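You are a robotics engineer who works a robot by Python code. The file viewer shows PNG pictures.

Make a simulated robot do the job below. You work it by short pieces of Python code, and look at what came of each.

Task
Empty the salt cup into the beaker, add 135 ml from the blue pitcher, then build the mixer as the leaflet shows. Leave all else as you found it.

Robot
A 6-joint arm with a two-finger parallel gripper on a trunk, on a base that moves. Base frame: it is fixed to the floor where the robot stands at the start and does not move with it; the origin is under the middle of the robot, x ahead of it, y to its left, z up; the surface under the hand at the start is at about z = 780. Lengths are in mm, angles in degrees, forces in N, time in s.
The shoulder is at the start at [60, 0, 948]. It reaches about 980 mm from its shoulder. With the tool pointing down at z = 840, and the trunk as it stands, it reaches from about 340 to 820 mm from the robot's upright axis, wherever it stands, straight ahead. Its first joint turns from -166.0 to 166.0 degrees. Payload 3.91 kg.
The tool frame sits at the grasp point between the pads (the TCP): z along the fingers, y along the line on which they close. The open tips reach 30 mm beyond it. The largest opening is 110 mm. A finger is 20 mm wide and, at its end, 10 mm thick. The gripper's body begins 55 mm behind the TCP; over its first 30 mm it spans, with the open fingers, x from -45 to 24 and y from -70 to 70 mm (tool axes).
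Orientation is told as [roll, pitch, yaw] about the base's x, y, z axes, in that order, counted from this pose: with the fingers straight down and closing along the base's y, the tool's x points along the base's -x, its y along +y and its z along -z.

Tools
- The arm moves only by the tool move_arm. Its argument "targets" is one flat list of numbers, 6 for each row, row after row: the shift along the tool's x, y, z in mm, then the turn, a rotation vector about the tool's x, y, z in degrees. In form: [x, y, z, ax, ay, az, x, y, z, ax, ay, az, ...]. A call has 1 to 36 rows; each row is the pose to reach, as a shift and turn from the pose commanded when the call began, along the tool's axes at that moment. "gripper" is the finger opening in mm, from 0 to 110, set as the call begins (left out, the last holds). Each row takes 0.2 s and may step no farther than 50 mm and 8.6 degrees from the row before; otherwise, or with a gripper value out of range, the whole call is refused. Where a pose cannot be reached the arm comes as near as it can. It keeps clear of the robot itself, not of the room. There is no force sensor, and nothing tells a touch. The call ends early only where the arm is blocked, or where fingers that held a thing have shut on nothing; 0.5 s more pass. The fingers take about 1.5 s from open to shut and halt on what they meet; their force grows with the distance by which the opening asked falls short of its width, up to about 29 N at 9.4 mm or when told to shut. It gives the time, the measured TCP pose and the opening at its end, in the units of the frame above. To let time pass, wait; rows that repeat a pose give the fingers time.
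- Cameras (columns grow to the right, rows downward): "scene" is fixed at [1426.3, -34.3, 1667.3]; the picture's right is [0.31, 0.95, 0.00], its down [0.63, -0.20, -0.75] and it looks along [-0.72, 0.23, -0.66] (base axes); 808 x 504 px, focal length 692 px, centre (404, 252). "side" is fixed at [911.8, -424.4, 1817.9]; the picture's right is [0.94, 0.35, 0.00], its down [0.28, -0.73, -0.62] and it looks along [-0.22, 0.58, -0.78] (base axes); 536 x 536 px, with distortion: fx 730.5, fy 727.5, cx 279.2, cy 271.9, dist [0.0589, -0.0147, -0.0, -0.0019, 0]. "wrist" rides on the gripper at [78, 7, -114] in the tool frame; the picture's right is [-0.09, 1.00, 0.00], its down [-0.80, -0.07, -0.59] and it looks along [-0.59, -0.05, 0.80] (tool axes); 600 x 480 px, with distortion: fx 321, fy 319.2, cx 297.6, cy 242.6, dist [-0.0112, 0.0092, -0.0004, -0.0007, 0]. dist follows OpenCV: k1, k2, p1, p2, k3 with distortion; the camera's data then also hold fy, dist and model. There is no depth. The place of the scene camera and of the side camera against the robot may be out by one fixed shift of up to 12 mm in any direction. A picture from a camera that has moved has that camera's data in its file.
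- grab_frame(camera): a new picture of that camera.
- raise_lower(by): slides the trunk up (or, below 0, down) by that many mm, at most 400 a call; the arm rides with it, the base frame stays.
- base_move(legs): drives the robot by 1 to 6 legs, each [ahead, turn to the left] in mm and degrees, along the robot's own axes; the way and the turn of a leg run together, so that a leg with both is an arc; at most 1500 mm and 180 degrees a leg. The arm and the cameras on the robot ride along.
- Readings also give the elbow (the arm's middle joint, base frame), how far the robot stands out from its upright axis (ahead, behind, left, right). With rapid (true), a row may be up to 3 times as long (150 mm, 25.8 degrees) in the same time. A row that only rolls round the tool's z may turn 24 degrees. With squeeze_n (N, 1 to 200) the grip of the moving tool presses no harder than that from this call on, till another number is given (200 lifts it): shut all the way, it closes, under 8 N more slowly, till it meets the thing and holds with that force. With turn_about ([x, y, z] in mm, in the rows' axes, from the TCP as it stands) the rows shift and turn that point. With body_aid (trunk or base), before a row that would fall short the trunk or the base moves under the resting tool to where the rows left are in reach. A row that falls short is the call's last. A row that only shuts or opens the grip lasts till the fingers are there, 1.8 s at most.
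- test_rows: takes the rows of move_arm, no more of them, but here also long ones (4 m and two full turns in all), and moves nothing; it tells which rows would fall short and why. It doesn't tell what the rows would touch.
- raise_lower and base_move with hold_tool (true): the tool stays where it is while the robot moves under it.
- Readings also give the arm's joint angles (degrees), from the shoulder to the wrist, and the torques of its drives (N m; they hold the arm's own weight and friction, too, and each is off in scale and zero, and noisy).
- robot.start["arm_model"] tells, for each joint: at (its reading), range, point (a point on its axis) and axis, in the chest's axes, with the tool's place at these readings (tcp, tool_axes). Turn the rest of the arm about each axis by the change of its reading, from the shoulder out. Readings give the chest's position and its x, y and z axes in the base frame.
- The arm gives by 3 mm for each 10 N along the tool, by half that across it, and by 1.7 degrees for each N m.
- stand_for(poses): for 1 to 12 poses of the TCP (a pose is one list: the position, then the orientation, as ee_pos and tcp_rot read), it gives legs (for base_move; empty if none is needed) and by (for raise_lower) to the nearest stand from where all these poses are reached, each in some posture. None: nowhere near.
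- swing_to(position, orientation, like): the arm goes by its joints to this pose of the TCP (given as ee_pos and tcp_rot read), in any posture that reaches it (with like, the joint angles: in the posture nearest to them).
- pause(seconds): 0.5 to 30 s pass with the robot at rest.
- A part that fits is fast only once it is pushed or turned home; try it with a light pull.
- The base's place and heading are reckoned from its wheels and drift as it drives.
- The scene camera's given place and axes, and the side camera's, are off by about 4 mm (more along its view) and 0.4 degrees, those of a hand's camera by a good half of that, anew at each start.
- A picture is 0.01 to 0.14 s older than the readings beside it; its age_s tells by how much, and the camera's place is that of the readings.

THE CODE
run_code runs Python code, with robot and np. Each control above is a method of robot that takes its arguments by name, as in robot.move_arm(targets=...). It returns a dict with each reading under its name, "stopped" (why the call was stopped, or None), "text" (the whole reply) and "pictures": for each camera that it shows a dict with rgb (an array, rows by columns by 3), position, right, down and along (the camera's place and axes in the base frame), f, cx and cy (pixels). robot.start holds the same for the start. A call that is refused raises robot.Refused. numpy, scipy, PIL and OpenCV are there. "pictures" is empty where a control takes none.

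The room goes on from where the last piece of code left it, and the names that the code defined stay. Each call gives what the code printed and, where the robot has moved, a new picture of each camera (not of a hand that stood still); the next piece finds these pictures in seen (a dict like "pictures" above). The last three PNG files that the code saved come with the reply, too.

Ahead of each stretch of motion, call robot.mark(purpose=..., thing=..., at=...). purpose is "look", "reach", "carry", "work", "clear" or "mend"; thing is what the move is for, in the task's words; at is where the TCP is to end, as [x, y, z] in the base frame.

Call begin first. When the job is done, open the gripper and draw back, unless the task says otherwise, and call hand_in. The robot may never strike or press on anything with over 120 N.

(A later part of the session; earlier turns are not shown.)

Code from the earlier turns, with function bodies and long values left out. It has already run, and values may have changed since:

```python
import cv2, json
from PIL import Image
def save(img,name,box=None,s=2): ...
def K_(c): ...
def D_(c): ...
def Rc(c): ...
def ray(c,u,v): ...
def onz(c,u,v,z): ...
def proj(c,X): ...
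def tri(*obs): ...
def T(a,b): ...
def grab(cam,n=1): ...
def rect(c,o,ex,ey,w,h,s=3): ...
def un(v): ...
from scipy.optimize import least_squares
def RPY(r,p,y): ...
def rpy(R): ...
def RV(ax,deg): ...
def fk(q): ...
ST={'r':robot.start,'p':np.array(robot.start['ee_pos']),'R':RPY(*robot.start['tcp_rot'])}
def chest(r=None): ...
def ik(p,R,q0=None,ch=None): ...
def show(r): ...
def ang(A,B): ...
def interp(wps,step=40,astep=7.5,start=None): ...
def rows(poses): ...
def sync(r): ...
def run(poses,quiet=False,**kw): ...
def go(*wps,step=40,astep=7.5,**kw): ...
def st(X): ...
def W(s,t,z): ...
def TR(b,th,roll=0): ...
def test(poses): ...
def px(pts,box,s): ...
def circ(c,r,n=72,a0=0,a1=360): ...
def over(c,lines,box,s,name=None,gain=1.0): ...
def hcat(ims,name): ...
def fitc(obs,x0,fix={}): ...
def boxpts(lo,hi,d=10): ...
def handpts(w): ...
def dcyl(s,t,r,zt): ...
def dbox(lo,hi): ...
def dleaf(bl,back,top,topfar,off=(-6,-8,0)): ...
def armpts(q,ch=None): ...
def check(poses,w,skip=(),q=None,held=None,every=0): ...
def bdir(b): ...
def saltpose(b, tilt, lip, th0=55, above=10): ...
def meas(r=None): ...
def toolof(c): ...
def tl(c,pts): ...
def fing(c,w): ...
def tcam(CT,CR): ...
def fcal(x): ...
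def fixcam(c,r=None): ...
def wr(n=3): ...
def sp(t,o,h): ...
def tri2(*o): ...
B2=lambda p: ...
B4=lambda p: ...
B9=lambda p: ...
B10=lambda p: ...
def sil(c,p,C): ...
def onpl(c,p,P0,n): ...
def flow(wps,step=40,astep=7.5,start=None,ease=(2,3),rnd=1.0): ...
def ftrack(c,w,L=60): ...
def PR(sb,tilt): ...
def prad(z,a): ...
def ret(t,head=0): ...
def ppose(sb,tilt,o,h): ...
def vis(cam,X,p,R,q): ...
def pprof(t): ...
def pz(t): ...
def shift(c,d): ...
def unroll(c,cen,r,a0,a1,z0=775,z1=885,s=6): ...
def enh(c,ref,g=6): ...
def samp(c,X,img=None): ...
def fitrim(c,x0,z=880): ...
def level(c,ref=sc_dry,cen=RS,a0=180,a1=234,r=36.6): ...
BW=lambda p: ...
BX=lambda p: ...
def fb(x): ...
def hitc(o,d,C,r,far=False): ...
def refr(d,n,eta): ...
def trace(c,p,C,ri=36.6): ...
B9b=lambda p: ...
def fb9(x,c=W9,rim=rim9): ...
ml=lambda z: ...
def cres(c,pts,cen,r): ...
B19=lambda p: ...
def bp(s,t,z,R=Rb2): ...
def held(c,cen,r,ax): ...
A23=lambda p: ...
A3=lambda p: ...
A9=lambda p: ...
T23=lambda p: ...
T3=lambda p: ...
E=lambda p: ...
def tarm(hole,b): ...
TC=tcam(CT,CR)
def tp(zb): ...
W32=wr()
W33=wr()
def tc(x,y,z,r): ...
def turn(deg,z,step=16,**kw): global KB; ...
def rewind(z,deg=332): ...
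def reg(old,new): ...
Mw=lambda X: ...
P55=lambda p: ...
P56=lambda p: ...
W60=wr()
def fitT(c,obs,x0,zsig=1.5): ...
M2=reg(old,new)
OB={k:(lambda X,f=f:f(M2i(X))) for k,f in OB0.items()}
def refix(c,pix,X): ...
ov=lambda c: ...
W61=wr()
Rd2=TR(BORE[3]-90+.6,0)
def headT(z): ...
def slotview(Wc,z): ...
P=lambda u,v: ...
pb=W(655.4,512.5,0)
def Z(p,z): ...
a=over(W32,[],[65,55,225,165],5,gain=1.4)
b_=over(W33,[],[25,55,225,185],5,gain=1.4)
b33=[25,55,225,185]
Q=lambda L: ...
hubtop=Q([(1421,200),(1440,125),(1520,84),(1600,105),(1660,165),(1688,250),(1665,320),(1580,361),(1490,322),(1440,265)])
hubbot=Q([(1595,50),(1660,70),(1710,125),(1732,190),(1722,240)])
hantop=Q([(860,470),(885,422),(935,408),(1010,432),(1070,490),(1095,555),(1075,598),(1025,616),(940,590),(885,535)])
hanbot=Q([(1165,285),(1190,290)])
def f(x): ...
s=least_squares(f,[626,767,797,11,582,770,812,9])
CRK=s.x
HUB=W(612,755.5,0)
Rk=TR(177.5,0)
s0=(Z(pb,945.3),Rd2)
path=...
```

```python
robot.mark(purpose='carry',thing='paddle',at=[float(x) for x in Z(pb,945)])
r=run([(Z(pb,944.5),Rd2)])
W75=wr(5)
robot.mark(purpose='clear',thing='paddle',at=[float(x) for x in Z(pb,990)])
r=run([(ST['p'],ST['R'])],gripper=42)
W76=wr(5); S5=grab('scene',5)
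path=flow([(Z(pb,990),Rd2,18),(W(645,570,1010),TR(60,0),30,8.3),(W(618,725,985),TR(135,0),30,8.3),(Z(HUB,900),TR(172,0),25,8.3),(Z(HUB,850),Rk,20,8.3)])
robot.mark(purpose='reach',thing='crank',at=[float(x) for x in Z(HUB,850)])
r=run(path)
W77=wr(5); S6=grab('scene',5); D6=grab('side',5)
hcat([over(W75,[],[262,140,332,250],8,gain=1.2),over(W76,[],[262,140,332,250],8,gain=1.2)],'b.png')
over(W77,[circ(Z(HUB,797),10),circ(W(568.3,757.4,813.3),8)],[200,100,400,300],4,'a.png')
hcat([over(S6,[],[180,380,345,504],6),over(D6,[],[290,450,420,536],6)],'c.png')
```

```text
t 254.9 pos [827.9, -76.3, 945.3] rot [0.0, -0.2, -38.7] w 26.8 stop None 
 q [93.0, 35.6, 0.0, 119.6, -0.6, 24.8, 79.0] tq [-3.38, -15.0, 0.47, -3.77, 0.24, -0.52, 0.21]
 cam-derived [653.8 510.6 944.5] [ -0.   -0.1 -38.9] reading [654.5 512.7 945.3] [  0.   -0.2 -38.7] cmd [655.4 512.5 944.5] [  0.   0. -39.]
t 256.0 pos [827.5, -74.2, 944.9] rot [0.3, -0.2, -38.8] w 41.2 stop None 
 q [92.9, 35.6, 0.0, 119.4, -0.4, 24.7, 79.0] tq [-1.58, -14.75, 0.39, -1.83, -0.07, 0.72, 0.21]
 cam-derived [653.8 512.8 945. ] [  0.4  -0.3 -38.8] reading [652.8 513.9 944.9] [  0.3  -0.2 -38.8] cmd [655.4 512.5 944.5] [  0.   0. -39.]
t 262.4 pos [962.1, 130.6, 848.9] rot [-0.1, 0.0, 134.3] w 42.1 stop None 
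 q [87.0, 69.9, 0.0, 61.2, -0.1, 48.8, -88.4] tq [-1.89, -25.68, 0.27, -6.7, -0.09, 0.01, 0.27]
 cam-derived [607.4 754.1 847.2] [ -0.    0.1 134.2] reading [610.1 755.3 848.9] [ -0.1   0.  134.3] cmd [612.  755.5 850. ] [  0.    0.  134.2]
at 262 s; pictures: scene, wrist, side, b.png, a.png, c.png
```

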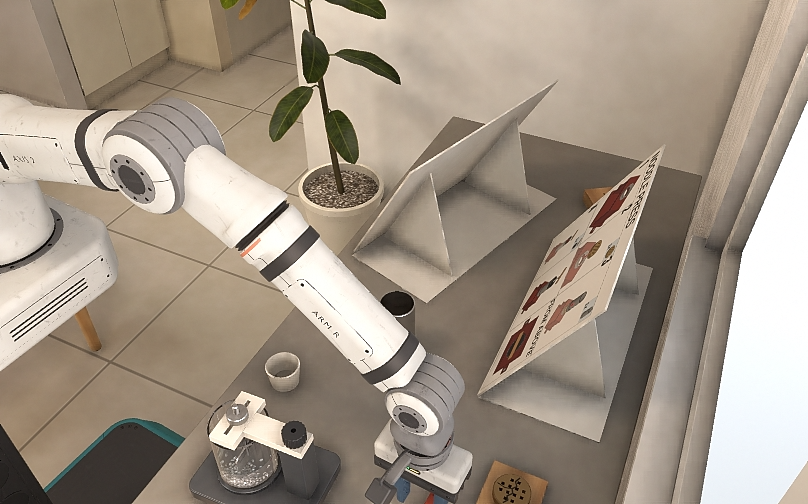

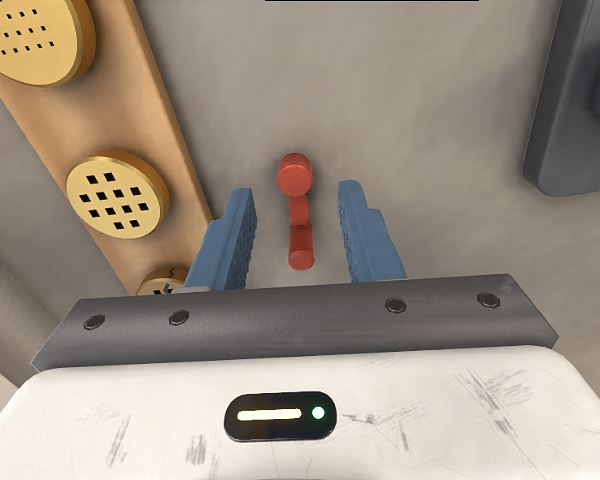

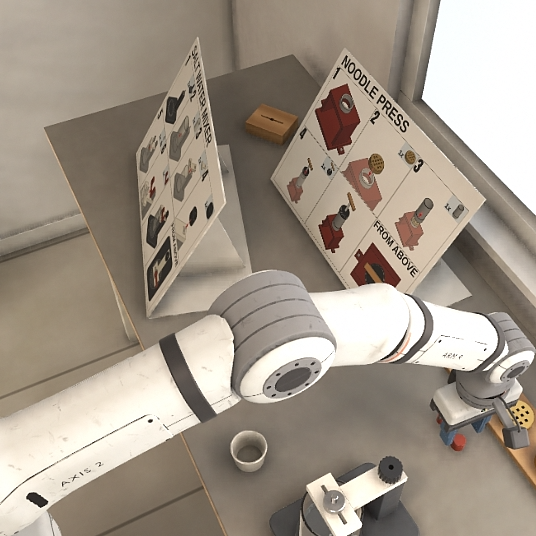

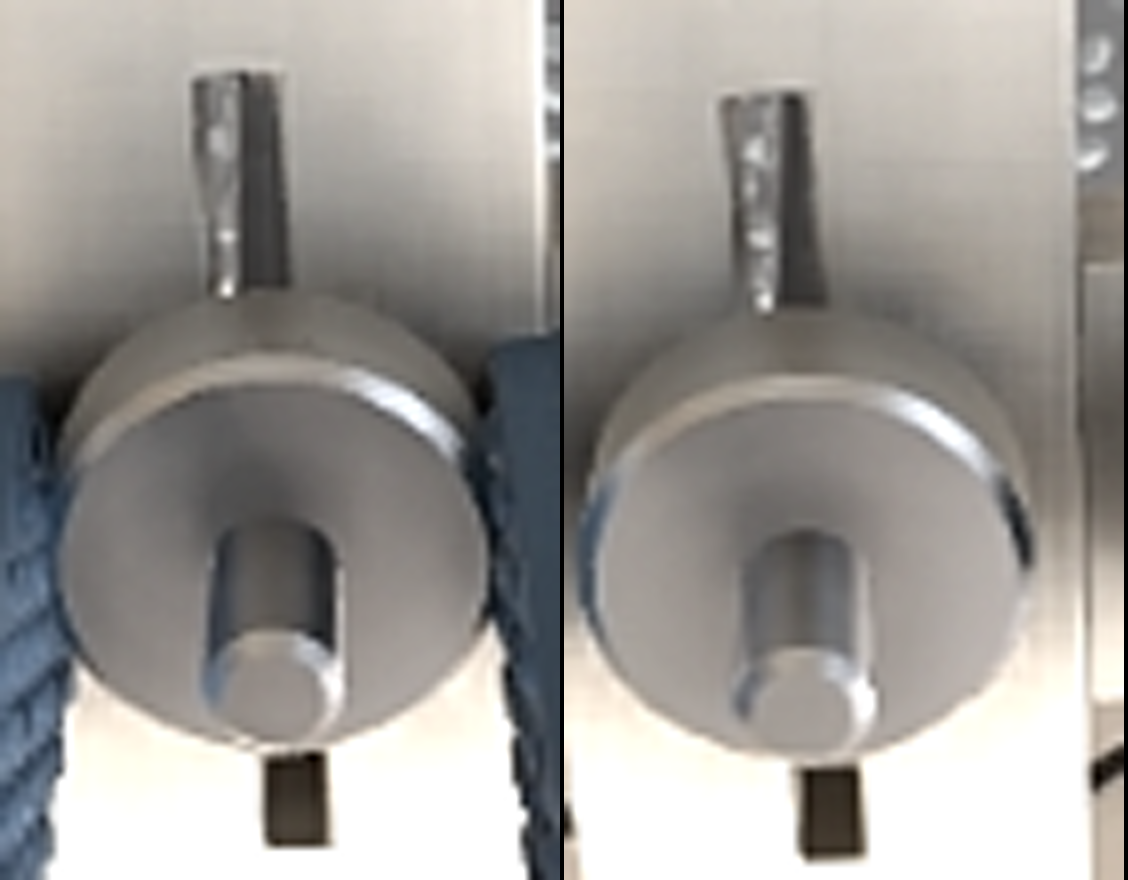

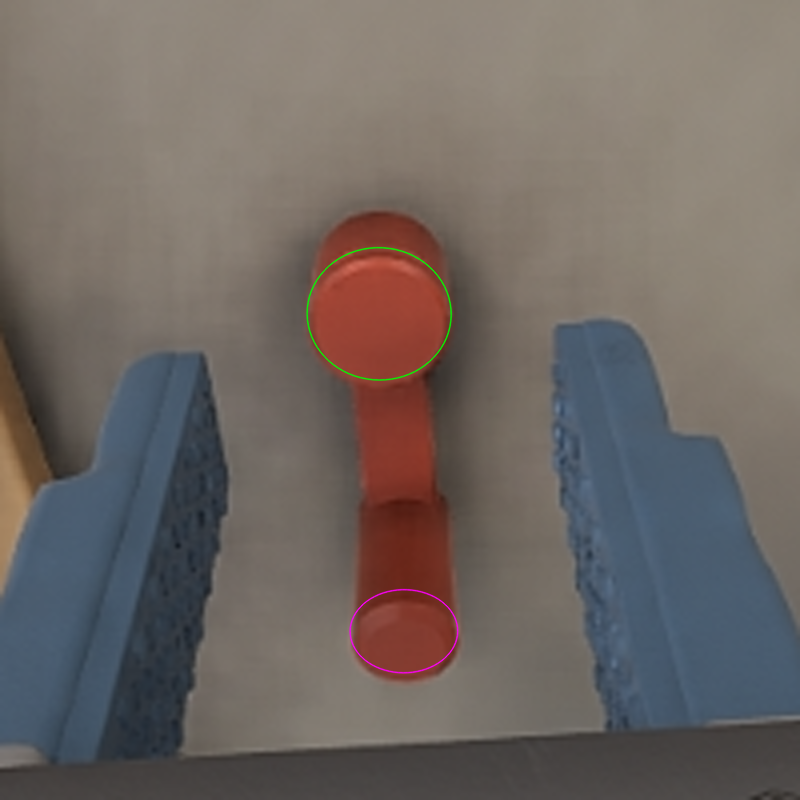

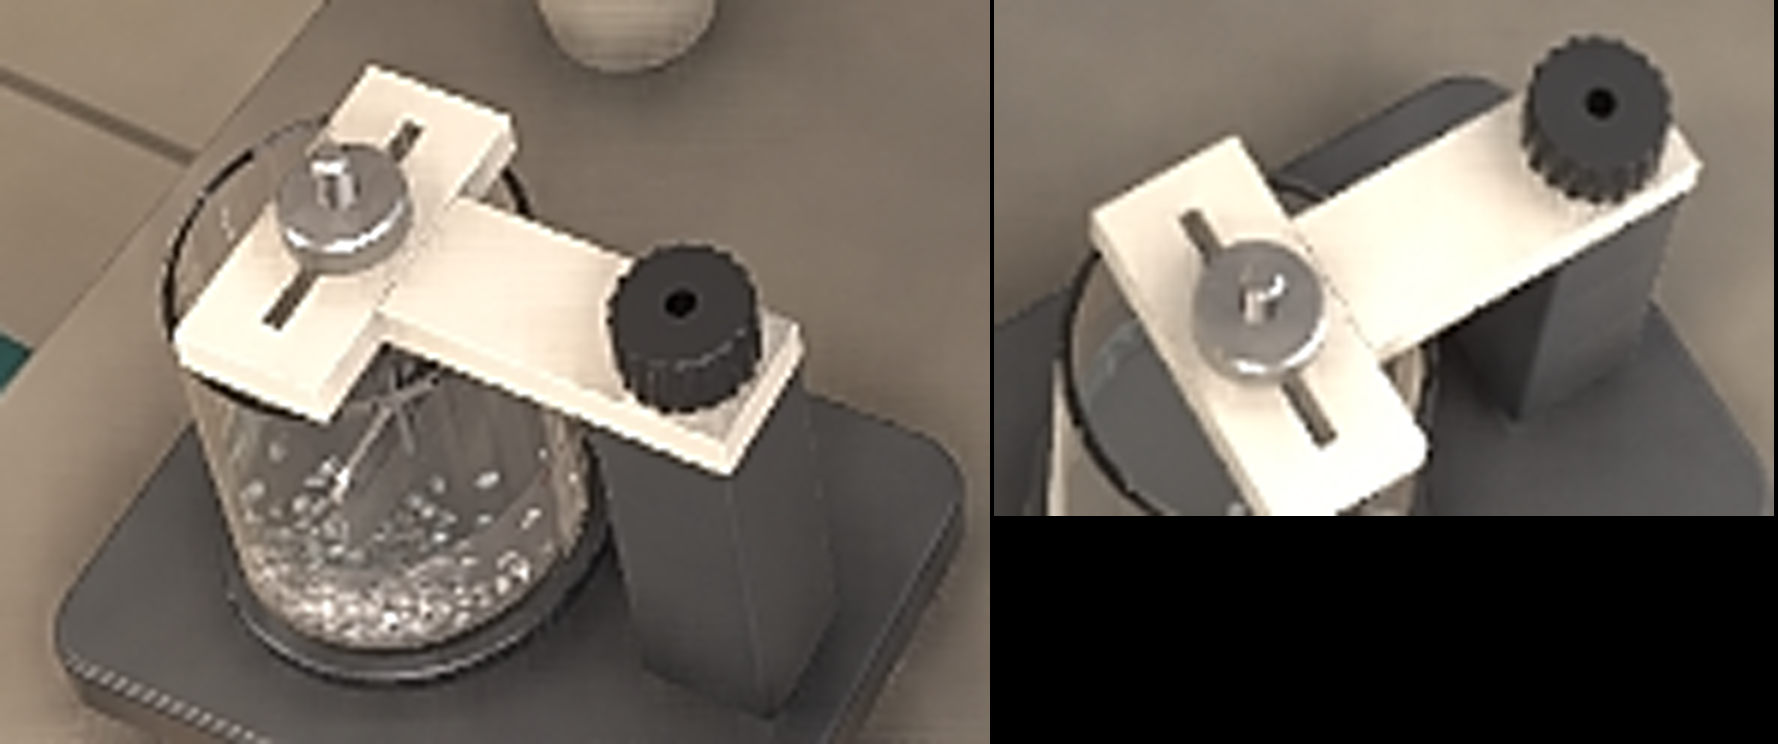

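```python
box=[200,100,400,300]
P=lambda u,v:px((u,v),box,4)
for z in (49,50,51,52,53):
    a=onz(TC,*P(379,253),z); b=onz(TC,*P(383,386),z); l=onz(TC,*P(307,319),z); r_=onz(TC,*P(451,317),z); h=onz(TC,*P(405,641),z-16.6)
    print(z,((a+b)/2).round(2),np.linalg.norm(a-b).round(1),((l+r_)/2).round(2),np.linalg.norm(l-r_).round(1),h.round(1))
for z in (66,67,68,69): print(onz(TC,*P(380,211),z).round(1))
```

```text
49 [ 3.2 -0.5 49. ] 20.0 [ 3.8 -0.8 49. ] 19.8 [-40.4  -0.7  32.4]
50 [ 2.7 -0.6 50. ] 20.1 [ 3.3 -0.8 50. ] 19.9 [-41.3  -0.8  33.4]
51 [ 2.2 -0.6 51. ] 20.2 [ 2.8 -0.9 51. ] 20.0 [-42.1  -0.8  34.4]
52 [ 1.8 -0.7 52. ] 20.3 [ 2.4 -0.9 52. ] 20.1 [-42.9  -0.9  35.4]
53 [ 1.3 -0.7 53. ] 20.5 [ 1.9 -1.  53. ] 20.3 [-43.7  -0.9  36.4]
[12.5  0.  66. ]
[12.2 -0.  67. ]
[11.8 -0.1 68. ]
[11.4 -0.1 69. ]
at 262 s; pictures: none, as the robot has not moved
```

```python
pg=ST['p']+Rk@np.array([1.7,-0.6,34.5])
robot.mark(purpose='reach',thing='crank',at=[float(x) for x in pg])
r=run(flow([(pg,Rk,12)],ease=(1,2)))
W78=wr(5)
over(W78,[tl(W78,tc(0,0,17,10)),tl(W78,tc(0,0,33.5,10))],[240,160,360,310],6,'a.png',gain=1.3);
```

```text
t 263.6 pos [965.9, 129.2, 814.0] rot [-0.1, 0.0, 134.2] w 42.1 stop None 
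 q [87.2, 74.1, 0.0, 58.3, -0.1, 47.5, -88.6] tq [-1.77, -27.61, 0.6, -6.38, -0.26, -0.09, 0.25]
 cam-derived [611.2 755.9 811.4] [  0.    0.1 134.1] reading [613.8 756.9 814. ] [ -0.1   0.  134.2] cmd [613.7 756.  815.5] [  0.    0.  134.2]
at 264 s; pictures: scene, wrist, side, a.png
```

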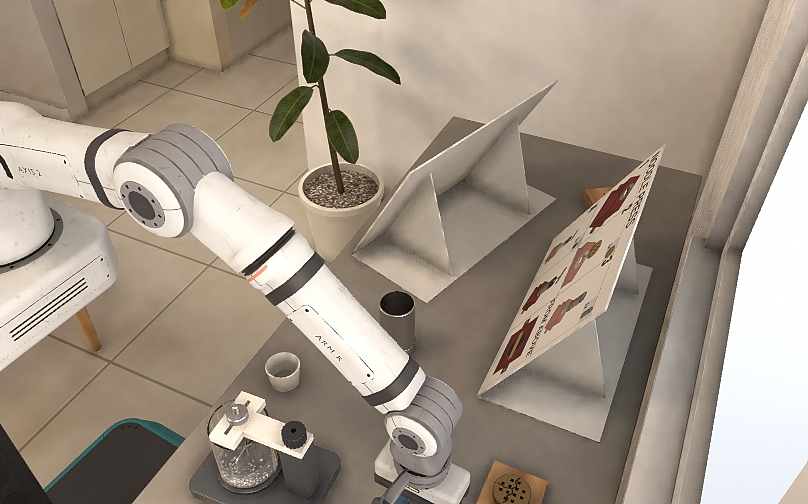

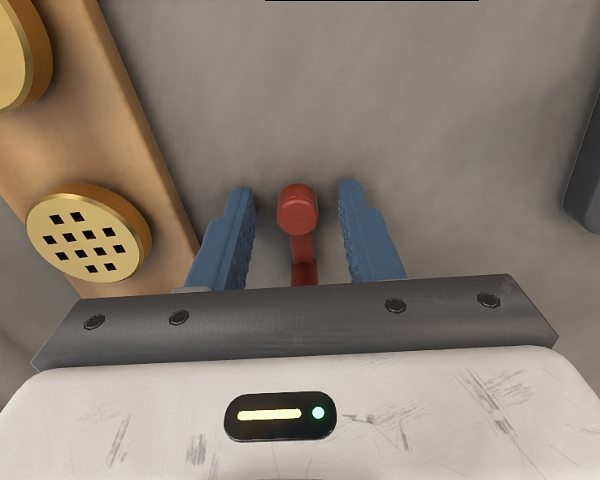

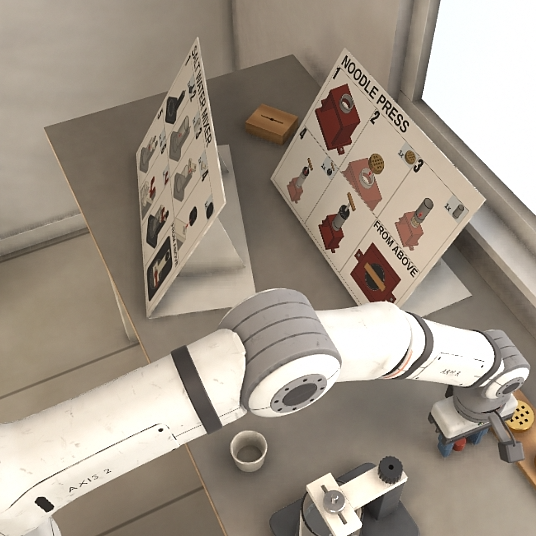

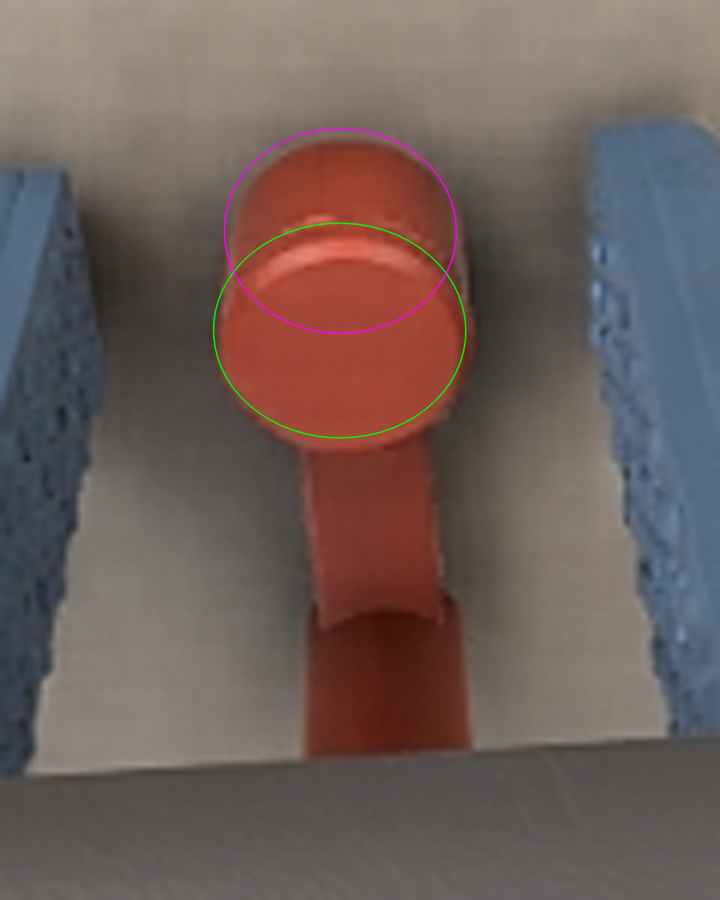

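```python
robot.mark(purpose='reach',thing='crank',at=[float(x) for x in pg])
r=run([(ST['p'],ST['R'])],gripper=0)
W79=wr(5); D7=grab('side',5)
hcat([over(W79,[tl(W79,tc(-.8,0,16,10)),tl(W79,tc(-.8,0,32.7,10))],[240,160,360,310],6,gain=1.3),over(D7,[],[420,405,495,470],10,gain=1.3)],'a.png')
```

```text
t 264.6 pos [966.0, 129.4, 814.0] rot [-0.1, 0.0, 134.2] w 19.1 stop None 
 q [87.2, 74.2, 0.0, 58.2, 0.0, 47.6, -88.6] tq [-1.54, -26.41, 0.73, -6.23, -0.18, 0.11, 0.26]
 cam-derived [611.2 756.2 811.4] [ -0.    0.  134.1] reading [613.8 757.1 814. ] [ -0.1   0.  134.2] cmd [613.7 756.  815.5] [  0.    0.  134.2]
at 265 s; pictures: scene, wrist, side, a.png
```

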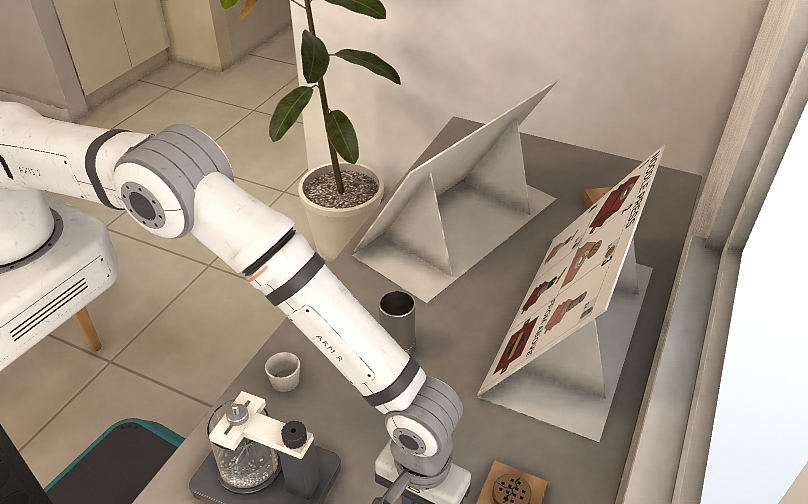

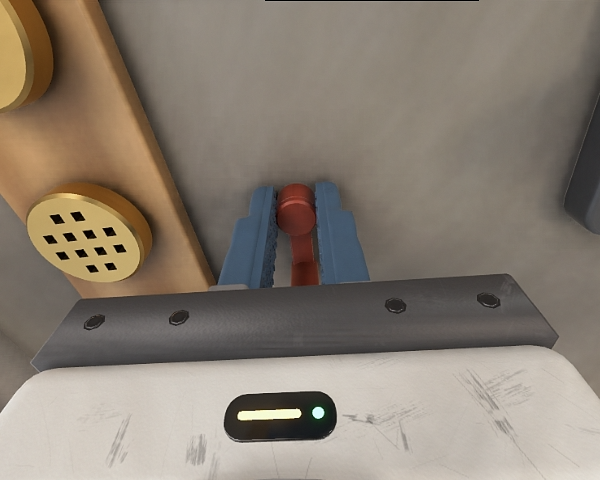

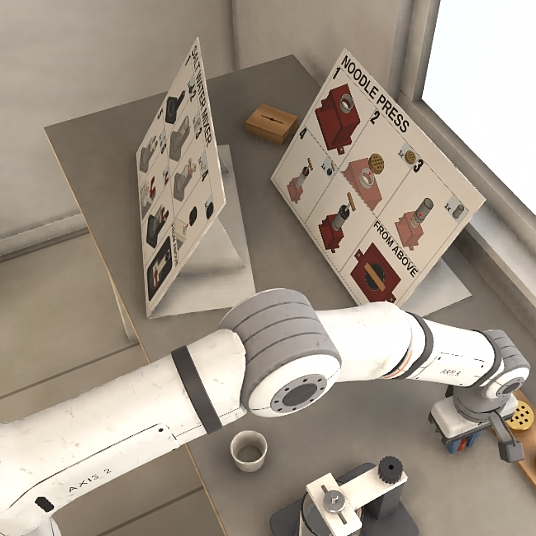

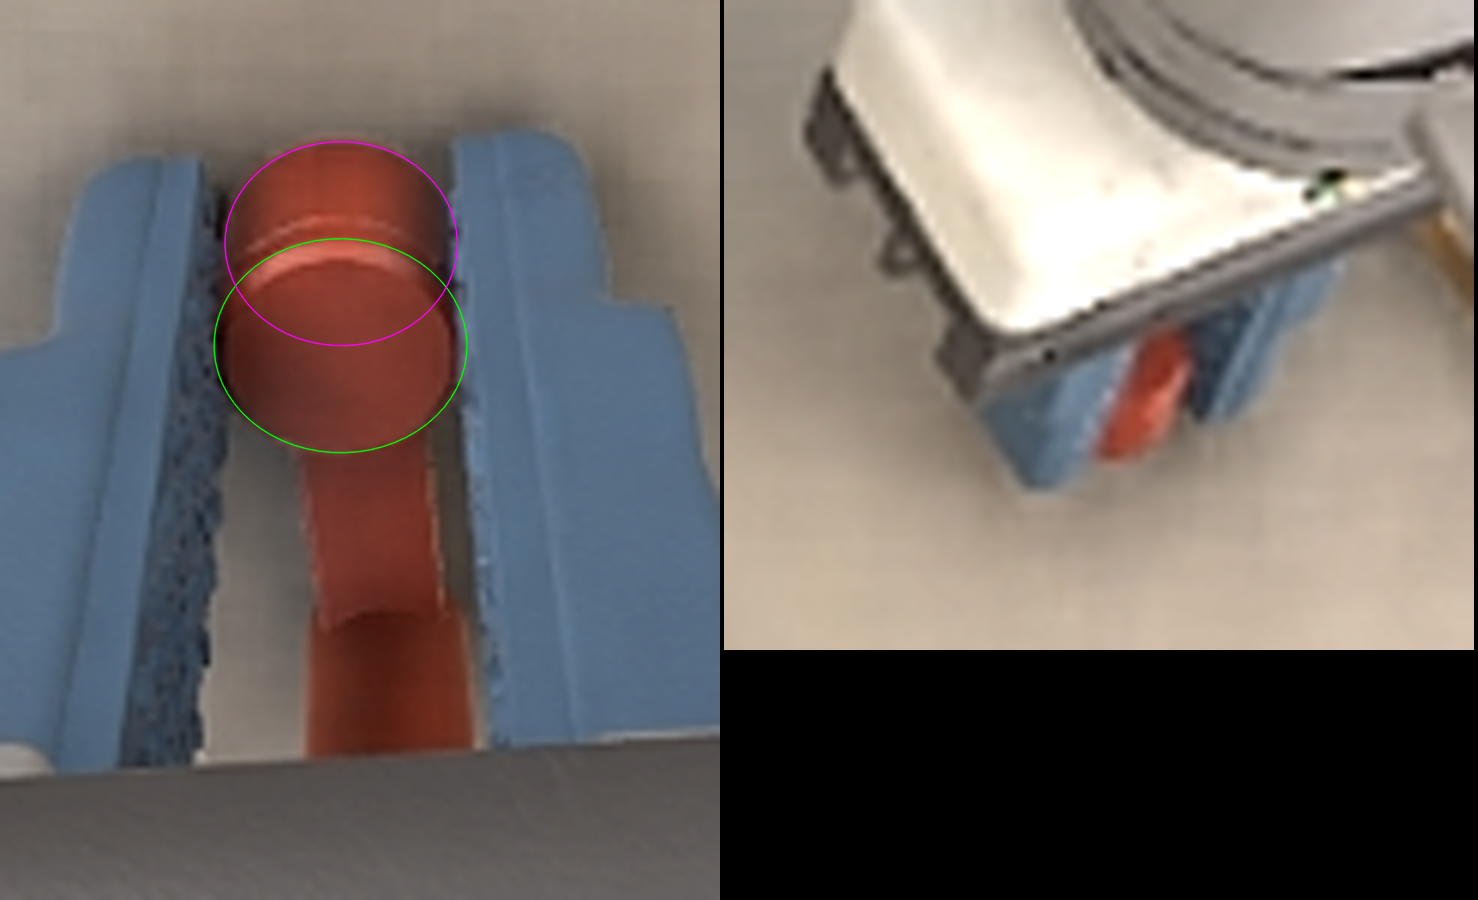

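```python
pc=W(654.3,512.7,0); Rc2=TR(4.0,0)
HELD=np.vstack([tc(-.8,0,33,10),tc(-45.8,0,33,8),tc(-23,0,33,6)])
path=flow([(Z(pg,880),TR(174,0),22,8.3),(W(618,730,985),TR(135,0),30,8.3),(W(642,590,1018),TR(65,0),30,8.3),(Z(pc,1008),TR(10,0),25,8.3),(Z(pc,979),Rc2,12,8.3)])
q=check(path,19,held=HELD,skip=('crank',))
robot.mark(purpose='carry',thing='crank',at=[float(x) for x in Z(pc,979)])
r=run(path)
W80=wr(5); S7=grab('scene',5); D7=grab('side',5)
hcat([over(W80,[tl(W80,tc(-.8,0,16,10)),tl(W80,tc(-.8,0,32.7,10))],[240,105,360,255],6,gain=1.1),over(S7,[],[195,370,275,460],9)],'a.png')
```

```text
n 29 ikerr 0.0 qmin [ 87.3  28.4   0.   59.   -0.   29.1 -88.5] qmax [ 93.1  73.2   0.  119.6  -0.   53.7  78.9] maxstep [0.4 2.8 0.  4.2 0.  1.8 8. ]
{('table', 'fing'): (11.0, 0), ('table', 'held'): (8.0, 0), ('board', 'fing'): (26.7, 0), ('T', 'held'): (30.0, 28), ('T', 'fing'): (33.0, 28), ('T2', 'fing'): (33.0, 28), ('T2', 'held'): (31.5, 28)}
t 270.9 pos [827.5, -74.4, 977.3] rot [0.0, 0.1, -39.3] w 19.1 stop None 
 q [93.0, 31.6, 0.0, 119.5, 0.0, 28.8, 78.8] tq [-0.8, -15.85, -0.02, -4.45, -0.11, 0.2, 0.27]
 cam-derived [654.3 513.4 975.9] [  0.2   0.1 -39.2] reading [652.9 513.8 977.3] [  0.    0.1 -39.3] cmd [654.3 512.7 979. ] [  0.    0.  -39.3]
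at 271 s; pictures: scene, wrist, side, a.png
```

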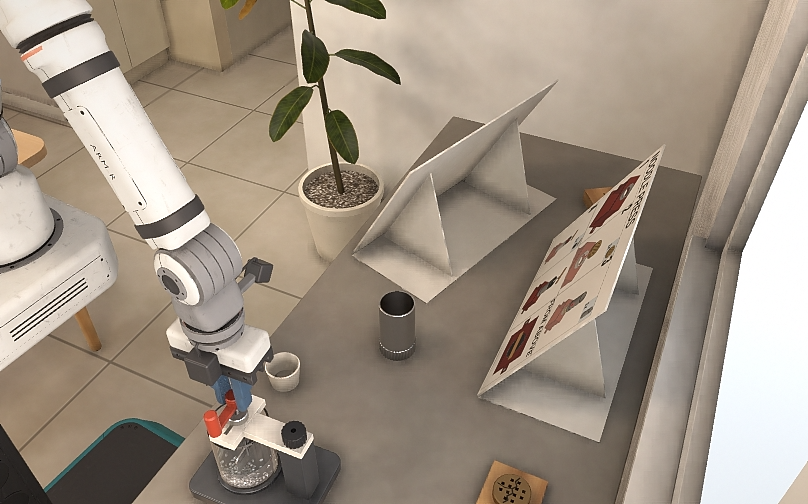

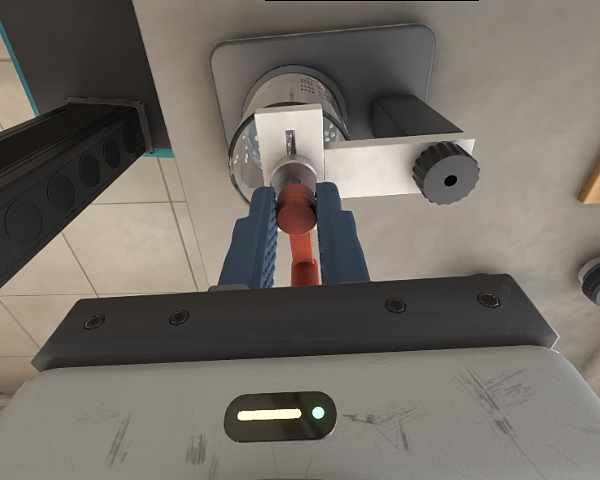

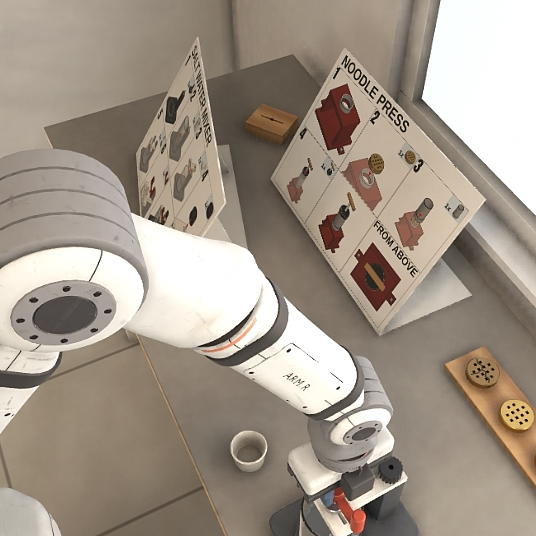

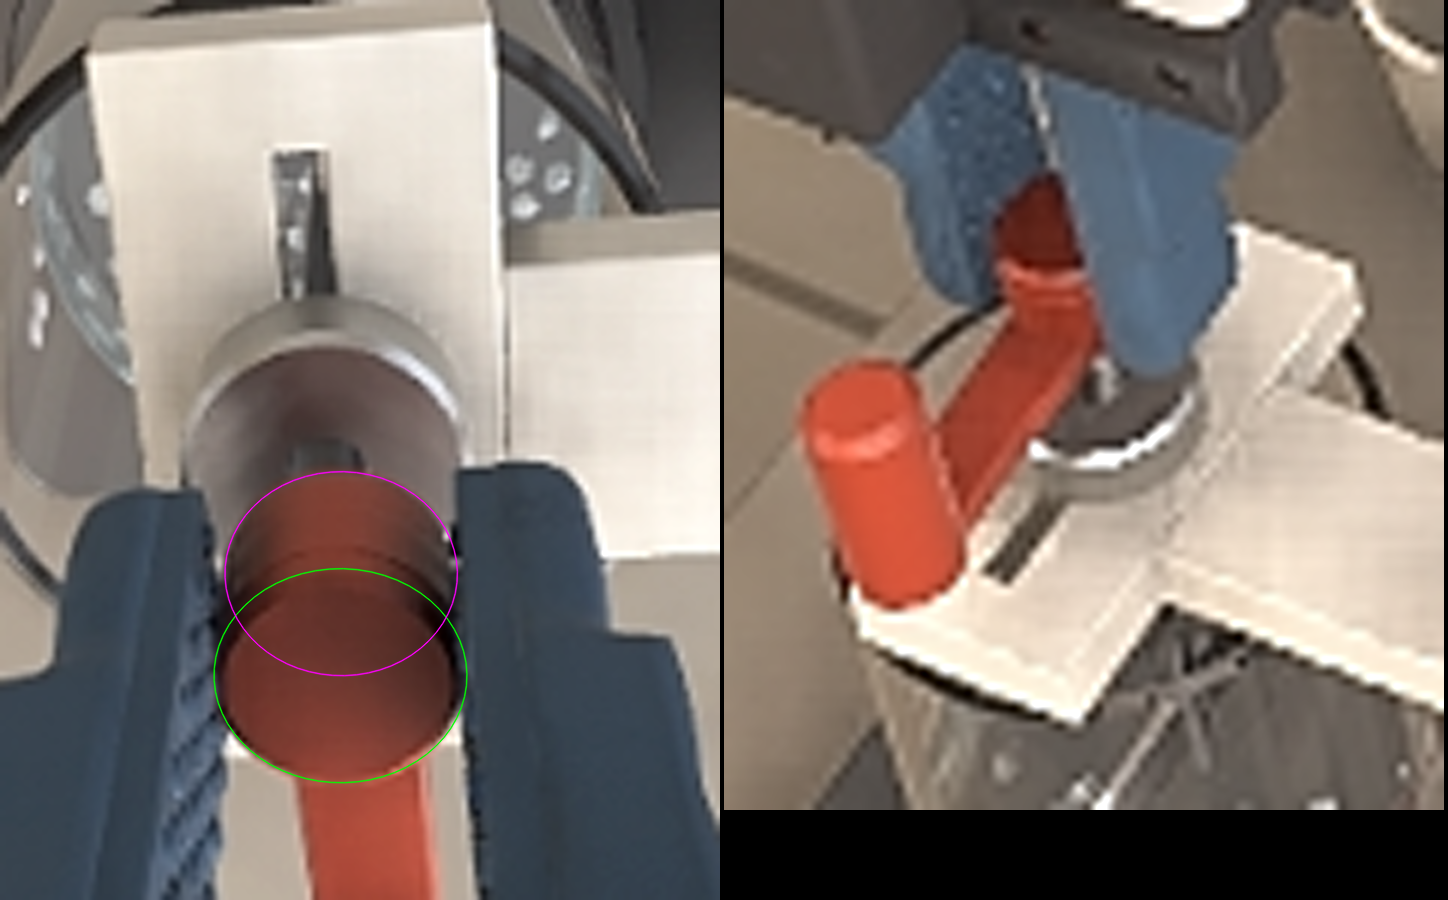

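```python
def warpT(c,z,x0=(-45,45),y0=(-25,110),k=8):
    xs=np.arange(x0[1],x0[0],-1/k); ys=np.arange(y0[0],y0[1],1/k); X,Y=np.meshgrid(xs,ys,indexing='ij')
    p=proj(TC,np.stack([X.ravel(),Y.ravel(),np.full(X.size,z)],1)).astype(np.float32)
    return cv2.remap(c['rgb'],p[:,0].reshape(X.shape),p[:,1].reshape(X.shape),cv2.INTER_CUBIC)
def pinview(c,dz,x=0,y=0,box=(250,120,340,215),s=8):
    return over(c,[tl(c,tc(x,y,21.2+dz,12.8)),tl(c,tc(x,y,31.1+dz,14)),tl(c,tc(x,y,21.2+dz,4))]+[tl(c,h+[x,y-.4,0]) for h in headT(31.1+dz)],list(box),s,gain=1.15)
hcat([pinview(W75,0,0,-.1,(245,115,345,270),6),pinview(W80,31.5,-.8,-.8,(245,100,345,255),6)],'a.png')
box=[240,105,360,255]; P=lambda u,v:px((u,v),box,6)
for dz in (30.5,31.5,32.5):
    print(dz,onz(TC,*P(322,344),21.2+dz).round(2),onz(TC,*P(320,294),31.1+dz).round(2),onz(TC,*P(328,436),21.2+dz).round(2),((onz(TC,*P(183,455),25+dz)+onz(TC,*P(467,440),25+dz))/2).round(2),onz(TC,*P(301,150),31.1+dz).round(2))
Image.fromarray(np.vstack([warpT(W75,31.1),warpT(W80,62.6)])).save('b.png')
```

```text
30.5 [12.7 -0.6 51.7] [13.6 -0.8 61.6] [ 3.6 -0.9 51.7] [ 0.7 -1.5 55.5] [27.1 -1.3 61.6]
31.5 [12.2 -0.7 52.7] [13.2 -0.9 62.6] [ 3.2 -0.9 52.7] [ 0.3 -1.5 56.5] [26.8 -1.3 62.6]
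32.5 [11.8 -0.7 53.7] [12.8 -0.9 63.6] [ 2.7 -1.  53.7] [-0.2 -1.6 57.5] [26.4 -1.4 63.6]
at 271 s; pictures: a.png, b.png
```

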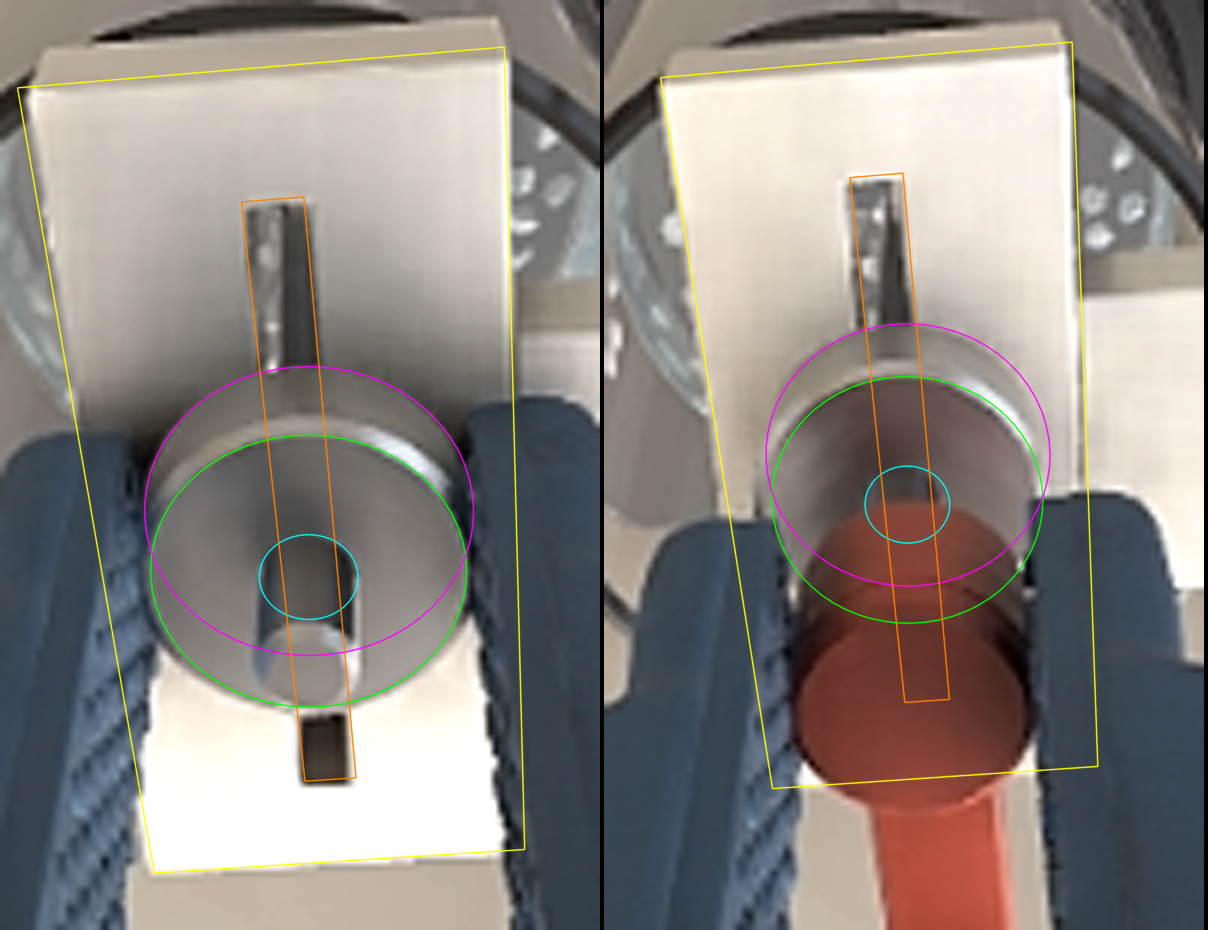

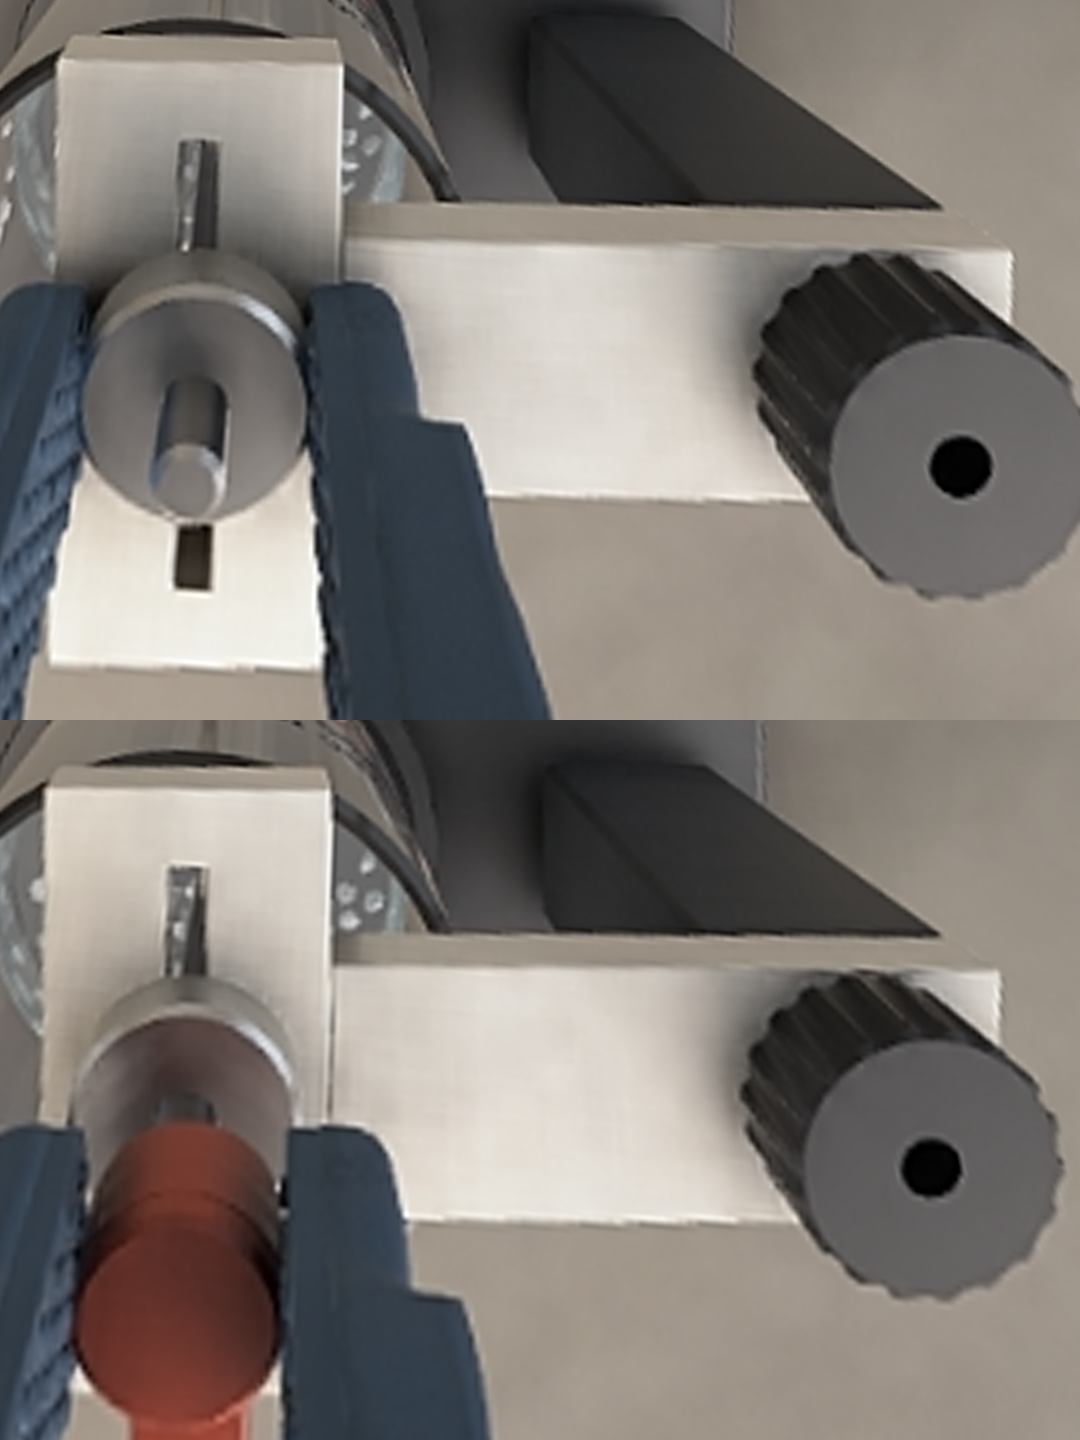

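```python
p1=ST['p']+Rc2@np.array([0,-1.2,4.3])
robot.mark(purpose='carry',thing='crank',at=[float(x) for x in p1])
r=run(flow([(p1,Rc2,3)],ease=(0,1)))
W81=wr(5)
dz=st(toolof(W81)[0])[2]-945.1; print(dz)
hcat([pinview(W81,dz,-.8,-.1,(245,100,345,255),7)],'a.png')
Image.fromarray(np.vstack([warpT(W75,31.1),warpT(W81,31.1+dz)])).save('b.png')
```

```text
t 271.5 pos [825.8, -75.5, 973.3] rot [0.0, 0.1, -39.3] w 19.1 stop None 
 q [93.0, 31.9, 0.0, 120.1, 0.1, 28.0, 78.8] tq [-1.56, -17.26, 0.91, -4.99, -0.18, 0.02, 0.23]
 cam-derived [652.2 508.9 971.9] [  0.2   0.  -39.3] reading [652.4 511.8 973.3] [  0.    0.1 -39.3] cmd [654.4 511.5 974.7] [  0.    0.  -39.3]
27.475705291876807
at 272 s; pictures: scene, wrist, side, a.png, b.png
```

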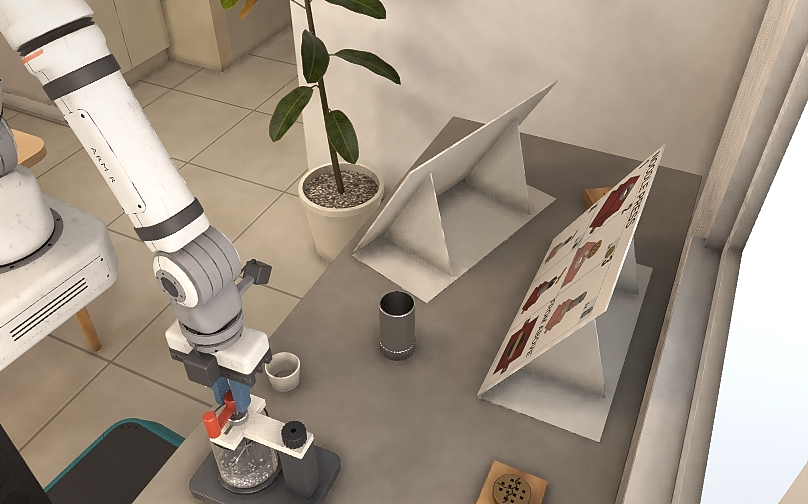

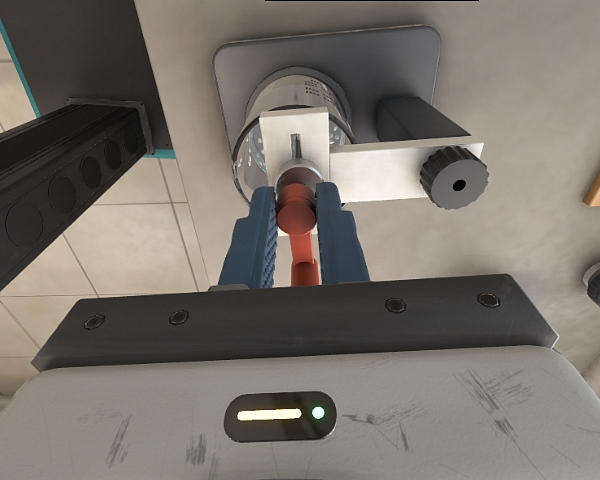

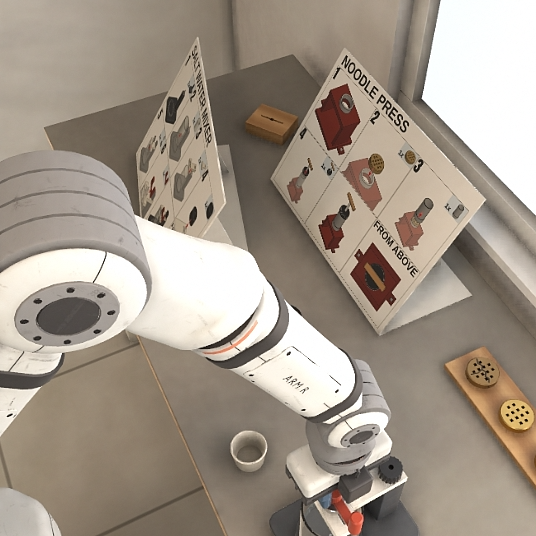

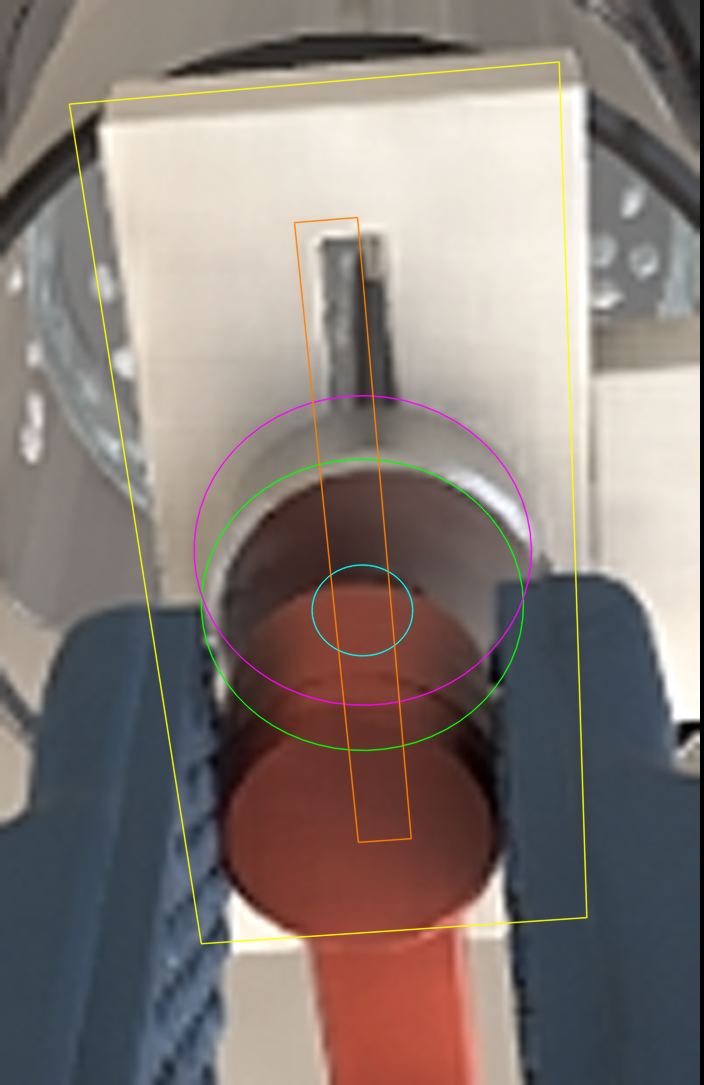

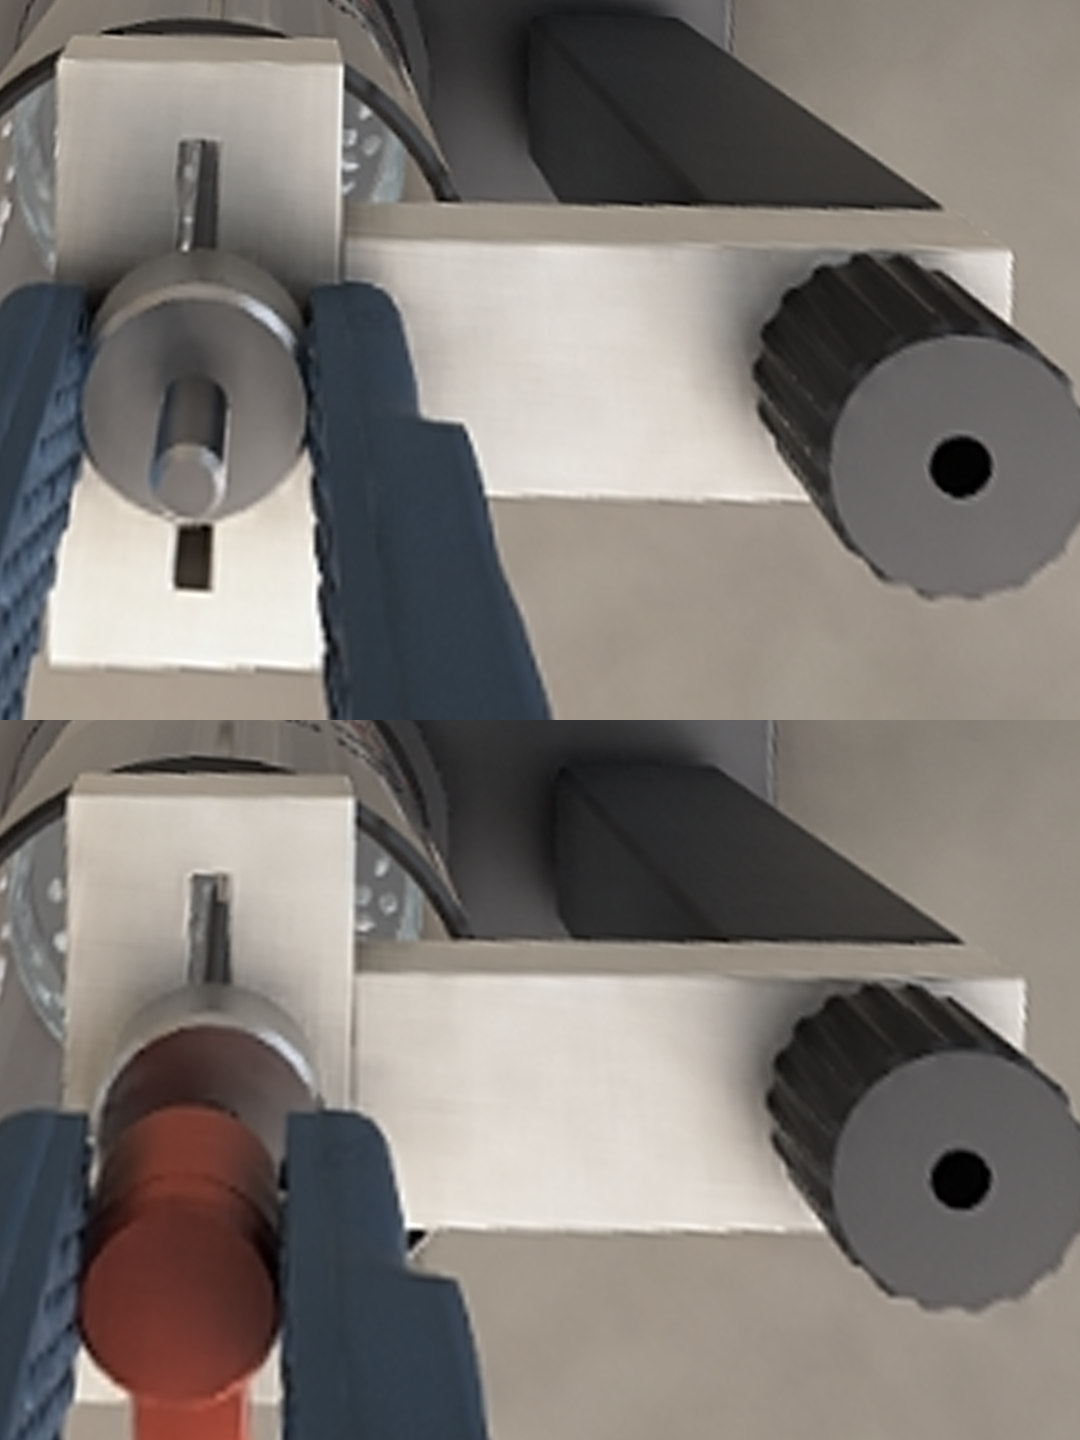

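```python
p1=ST['p']+Rc2@np.array([-0.6,0.6,2.5])
robot.mark(purpose='carry',thing='crank',at=[float(x) for x in p1])
r=run([(p1-Rc2@np.array([0,0,1.5]),Rc2),(p1,Rc2)])
W82=wr(5)
dz=st(toolof(W82)[0])[2]-945.1; print(dz)
hcat([pinview(W82,dz,-.8,-.1,(245,100,345,255),7)],'a.png')
```

```text
t 272.3 pos [827.2, -75.8, 970.0] rot [0.0, 0.1, -39.3] w 19.1 stop None 
 q [93.0, 32.3, 0.0, 119.8, 0.1, 27.8, 78.8] tq [-1.57, -17.1, 0.13, -4.5, -0.26, -0.01, 0.34]
 cam-derived [653.1 511.5 969.2] [  0.2   0.1 -39.3] reading [653.7 512.6 970. ] [  0.    0.1 -39.3] cmd [654.9 512.1 972.2] [  0.    0.  -39.3]
24.50853588349753
at 273 s; pictures: scene, wrist, side, a.png
```

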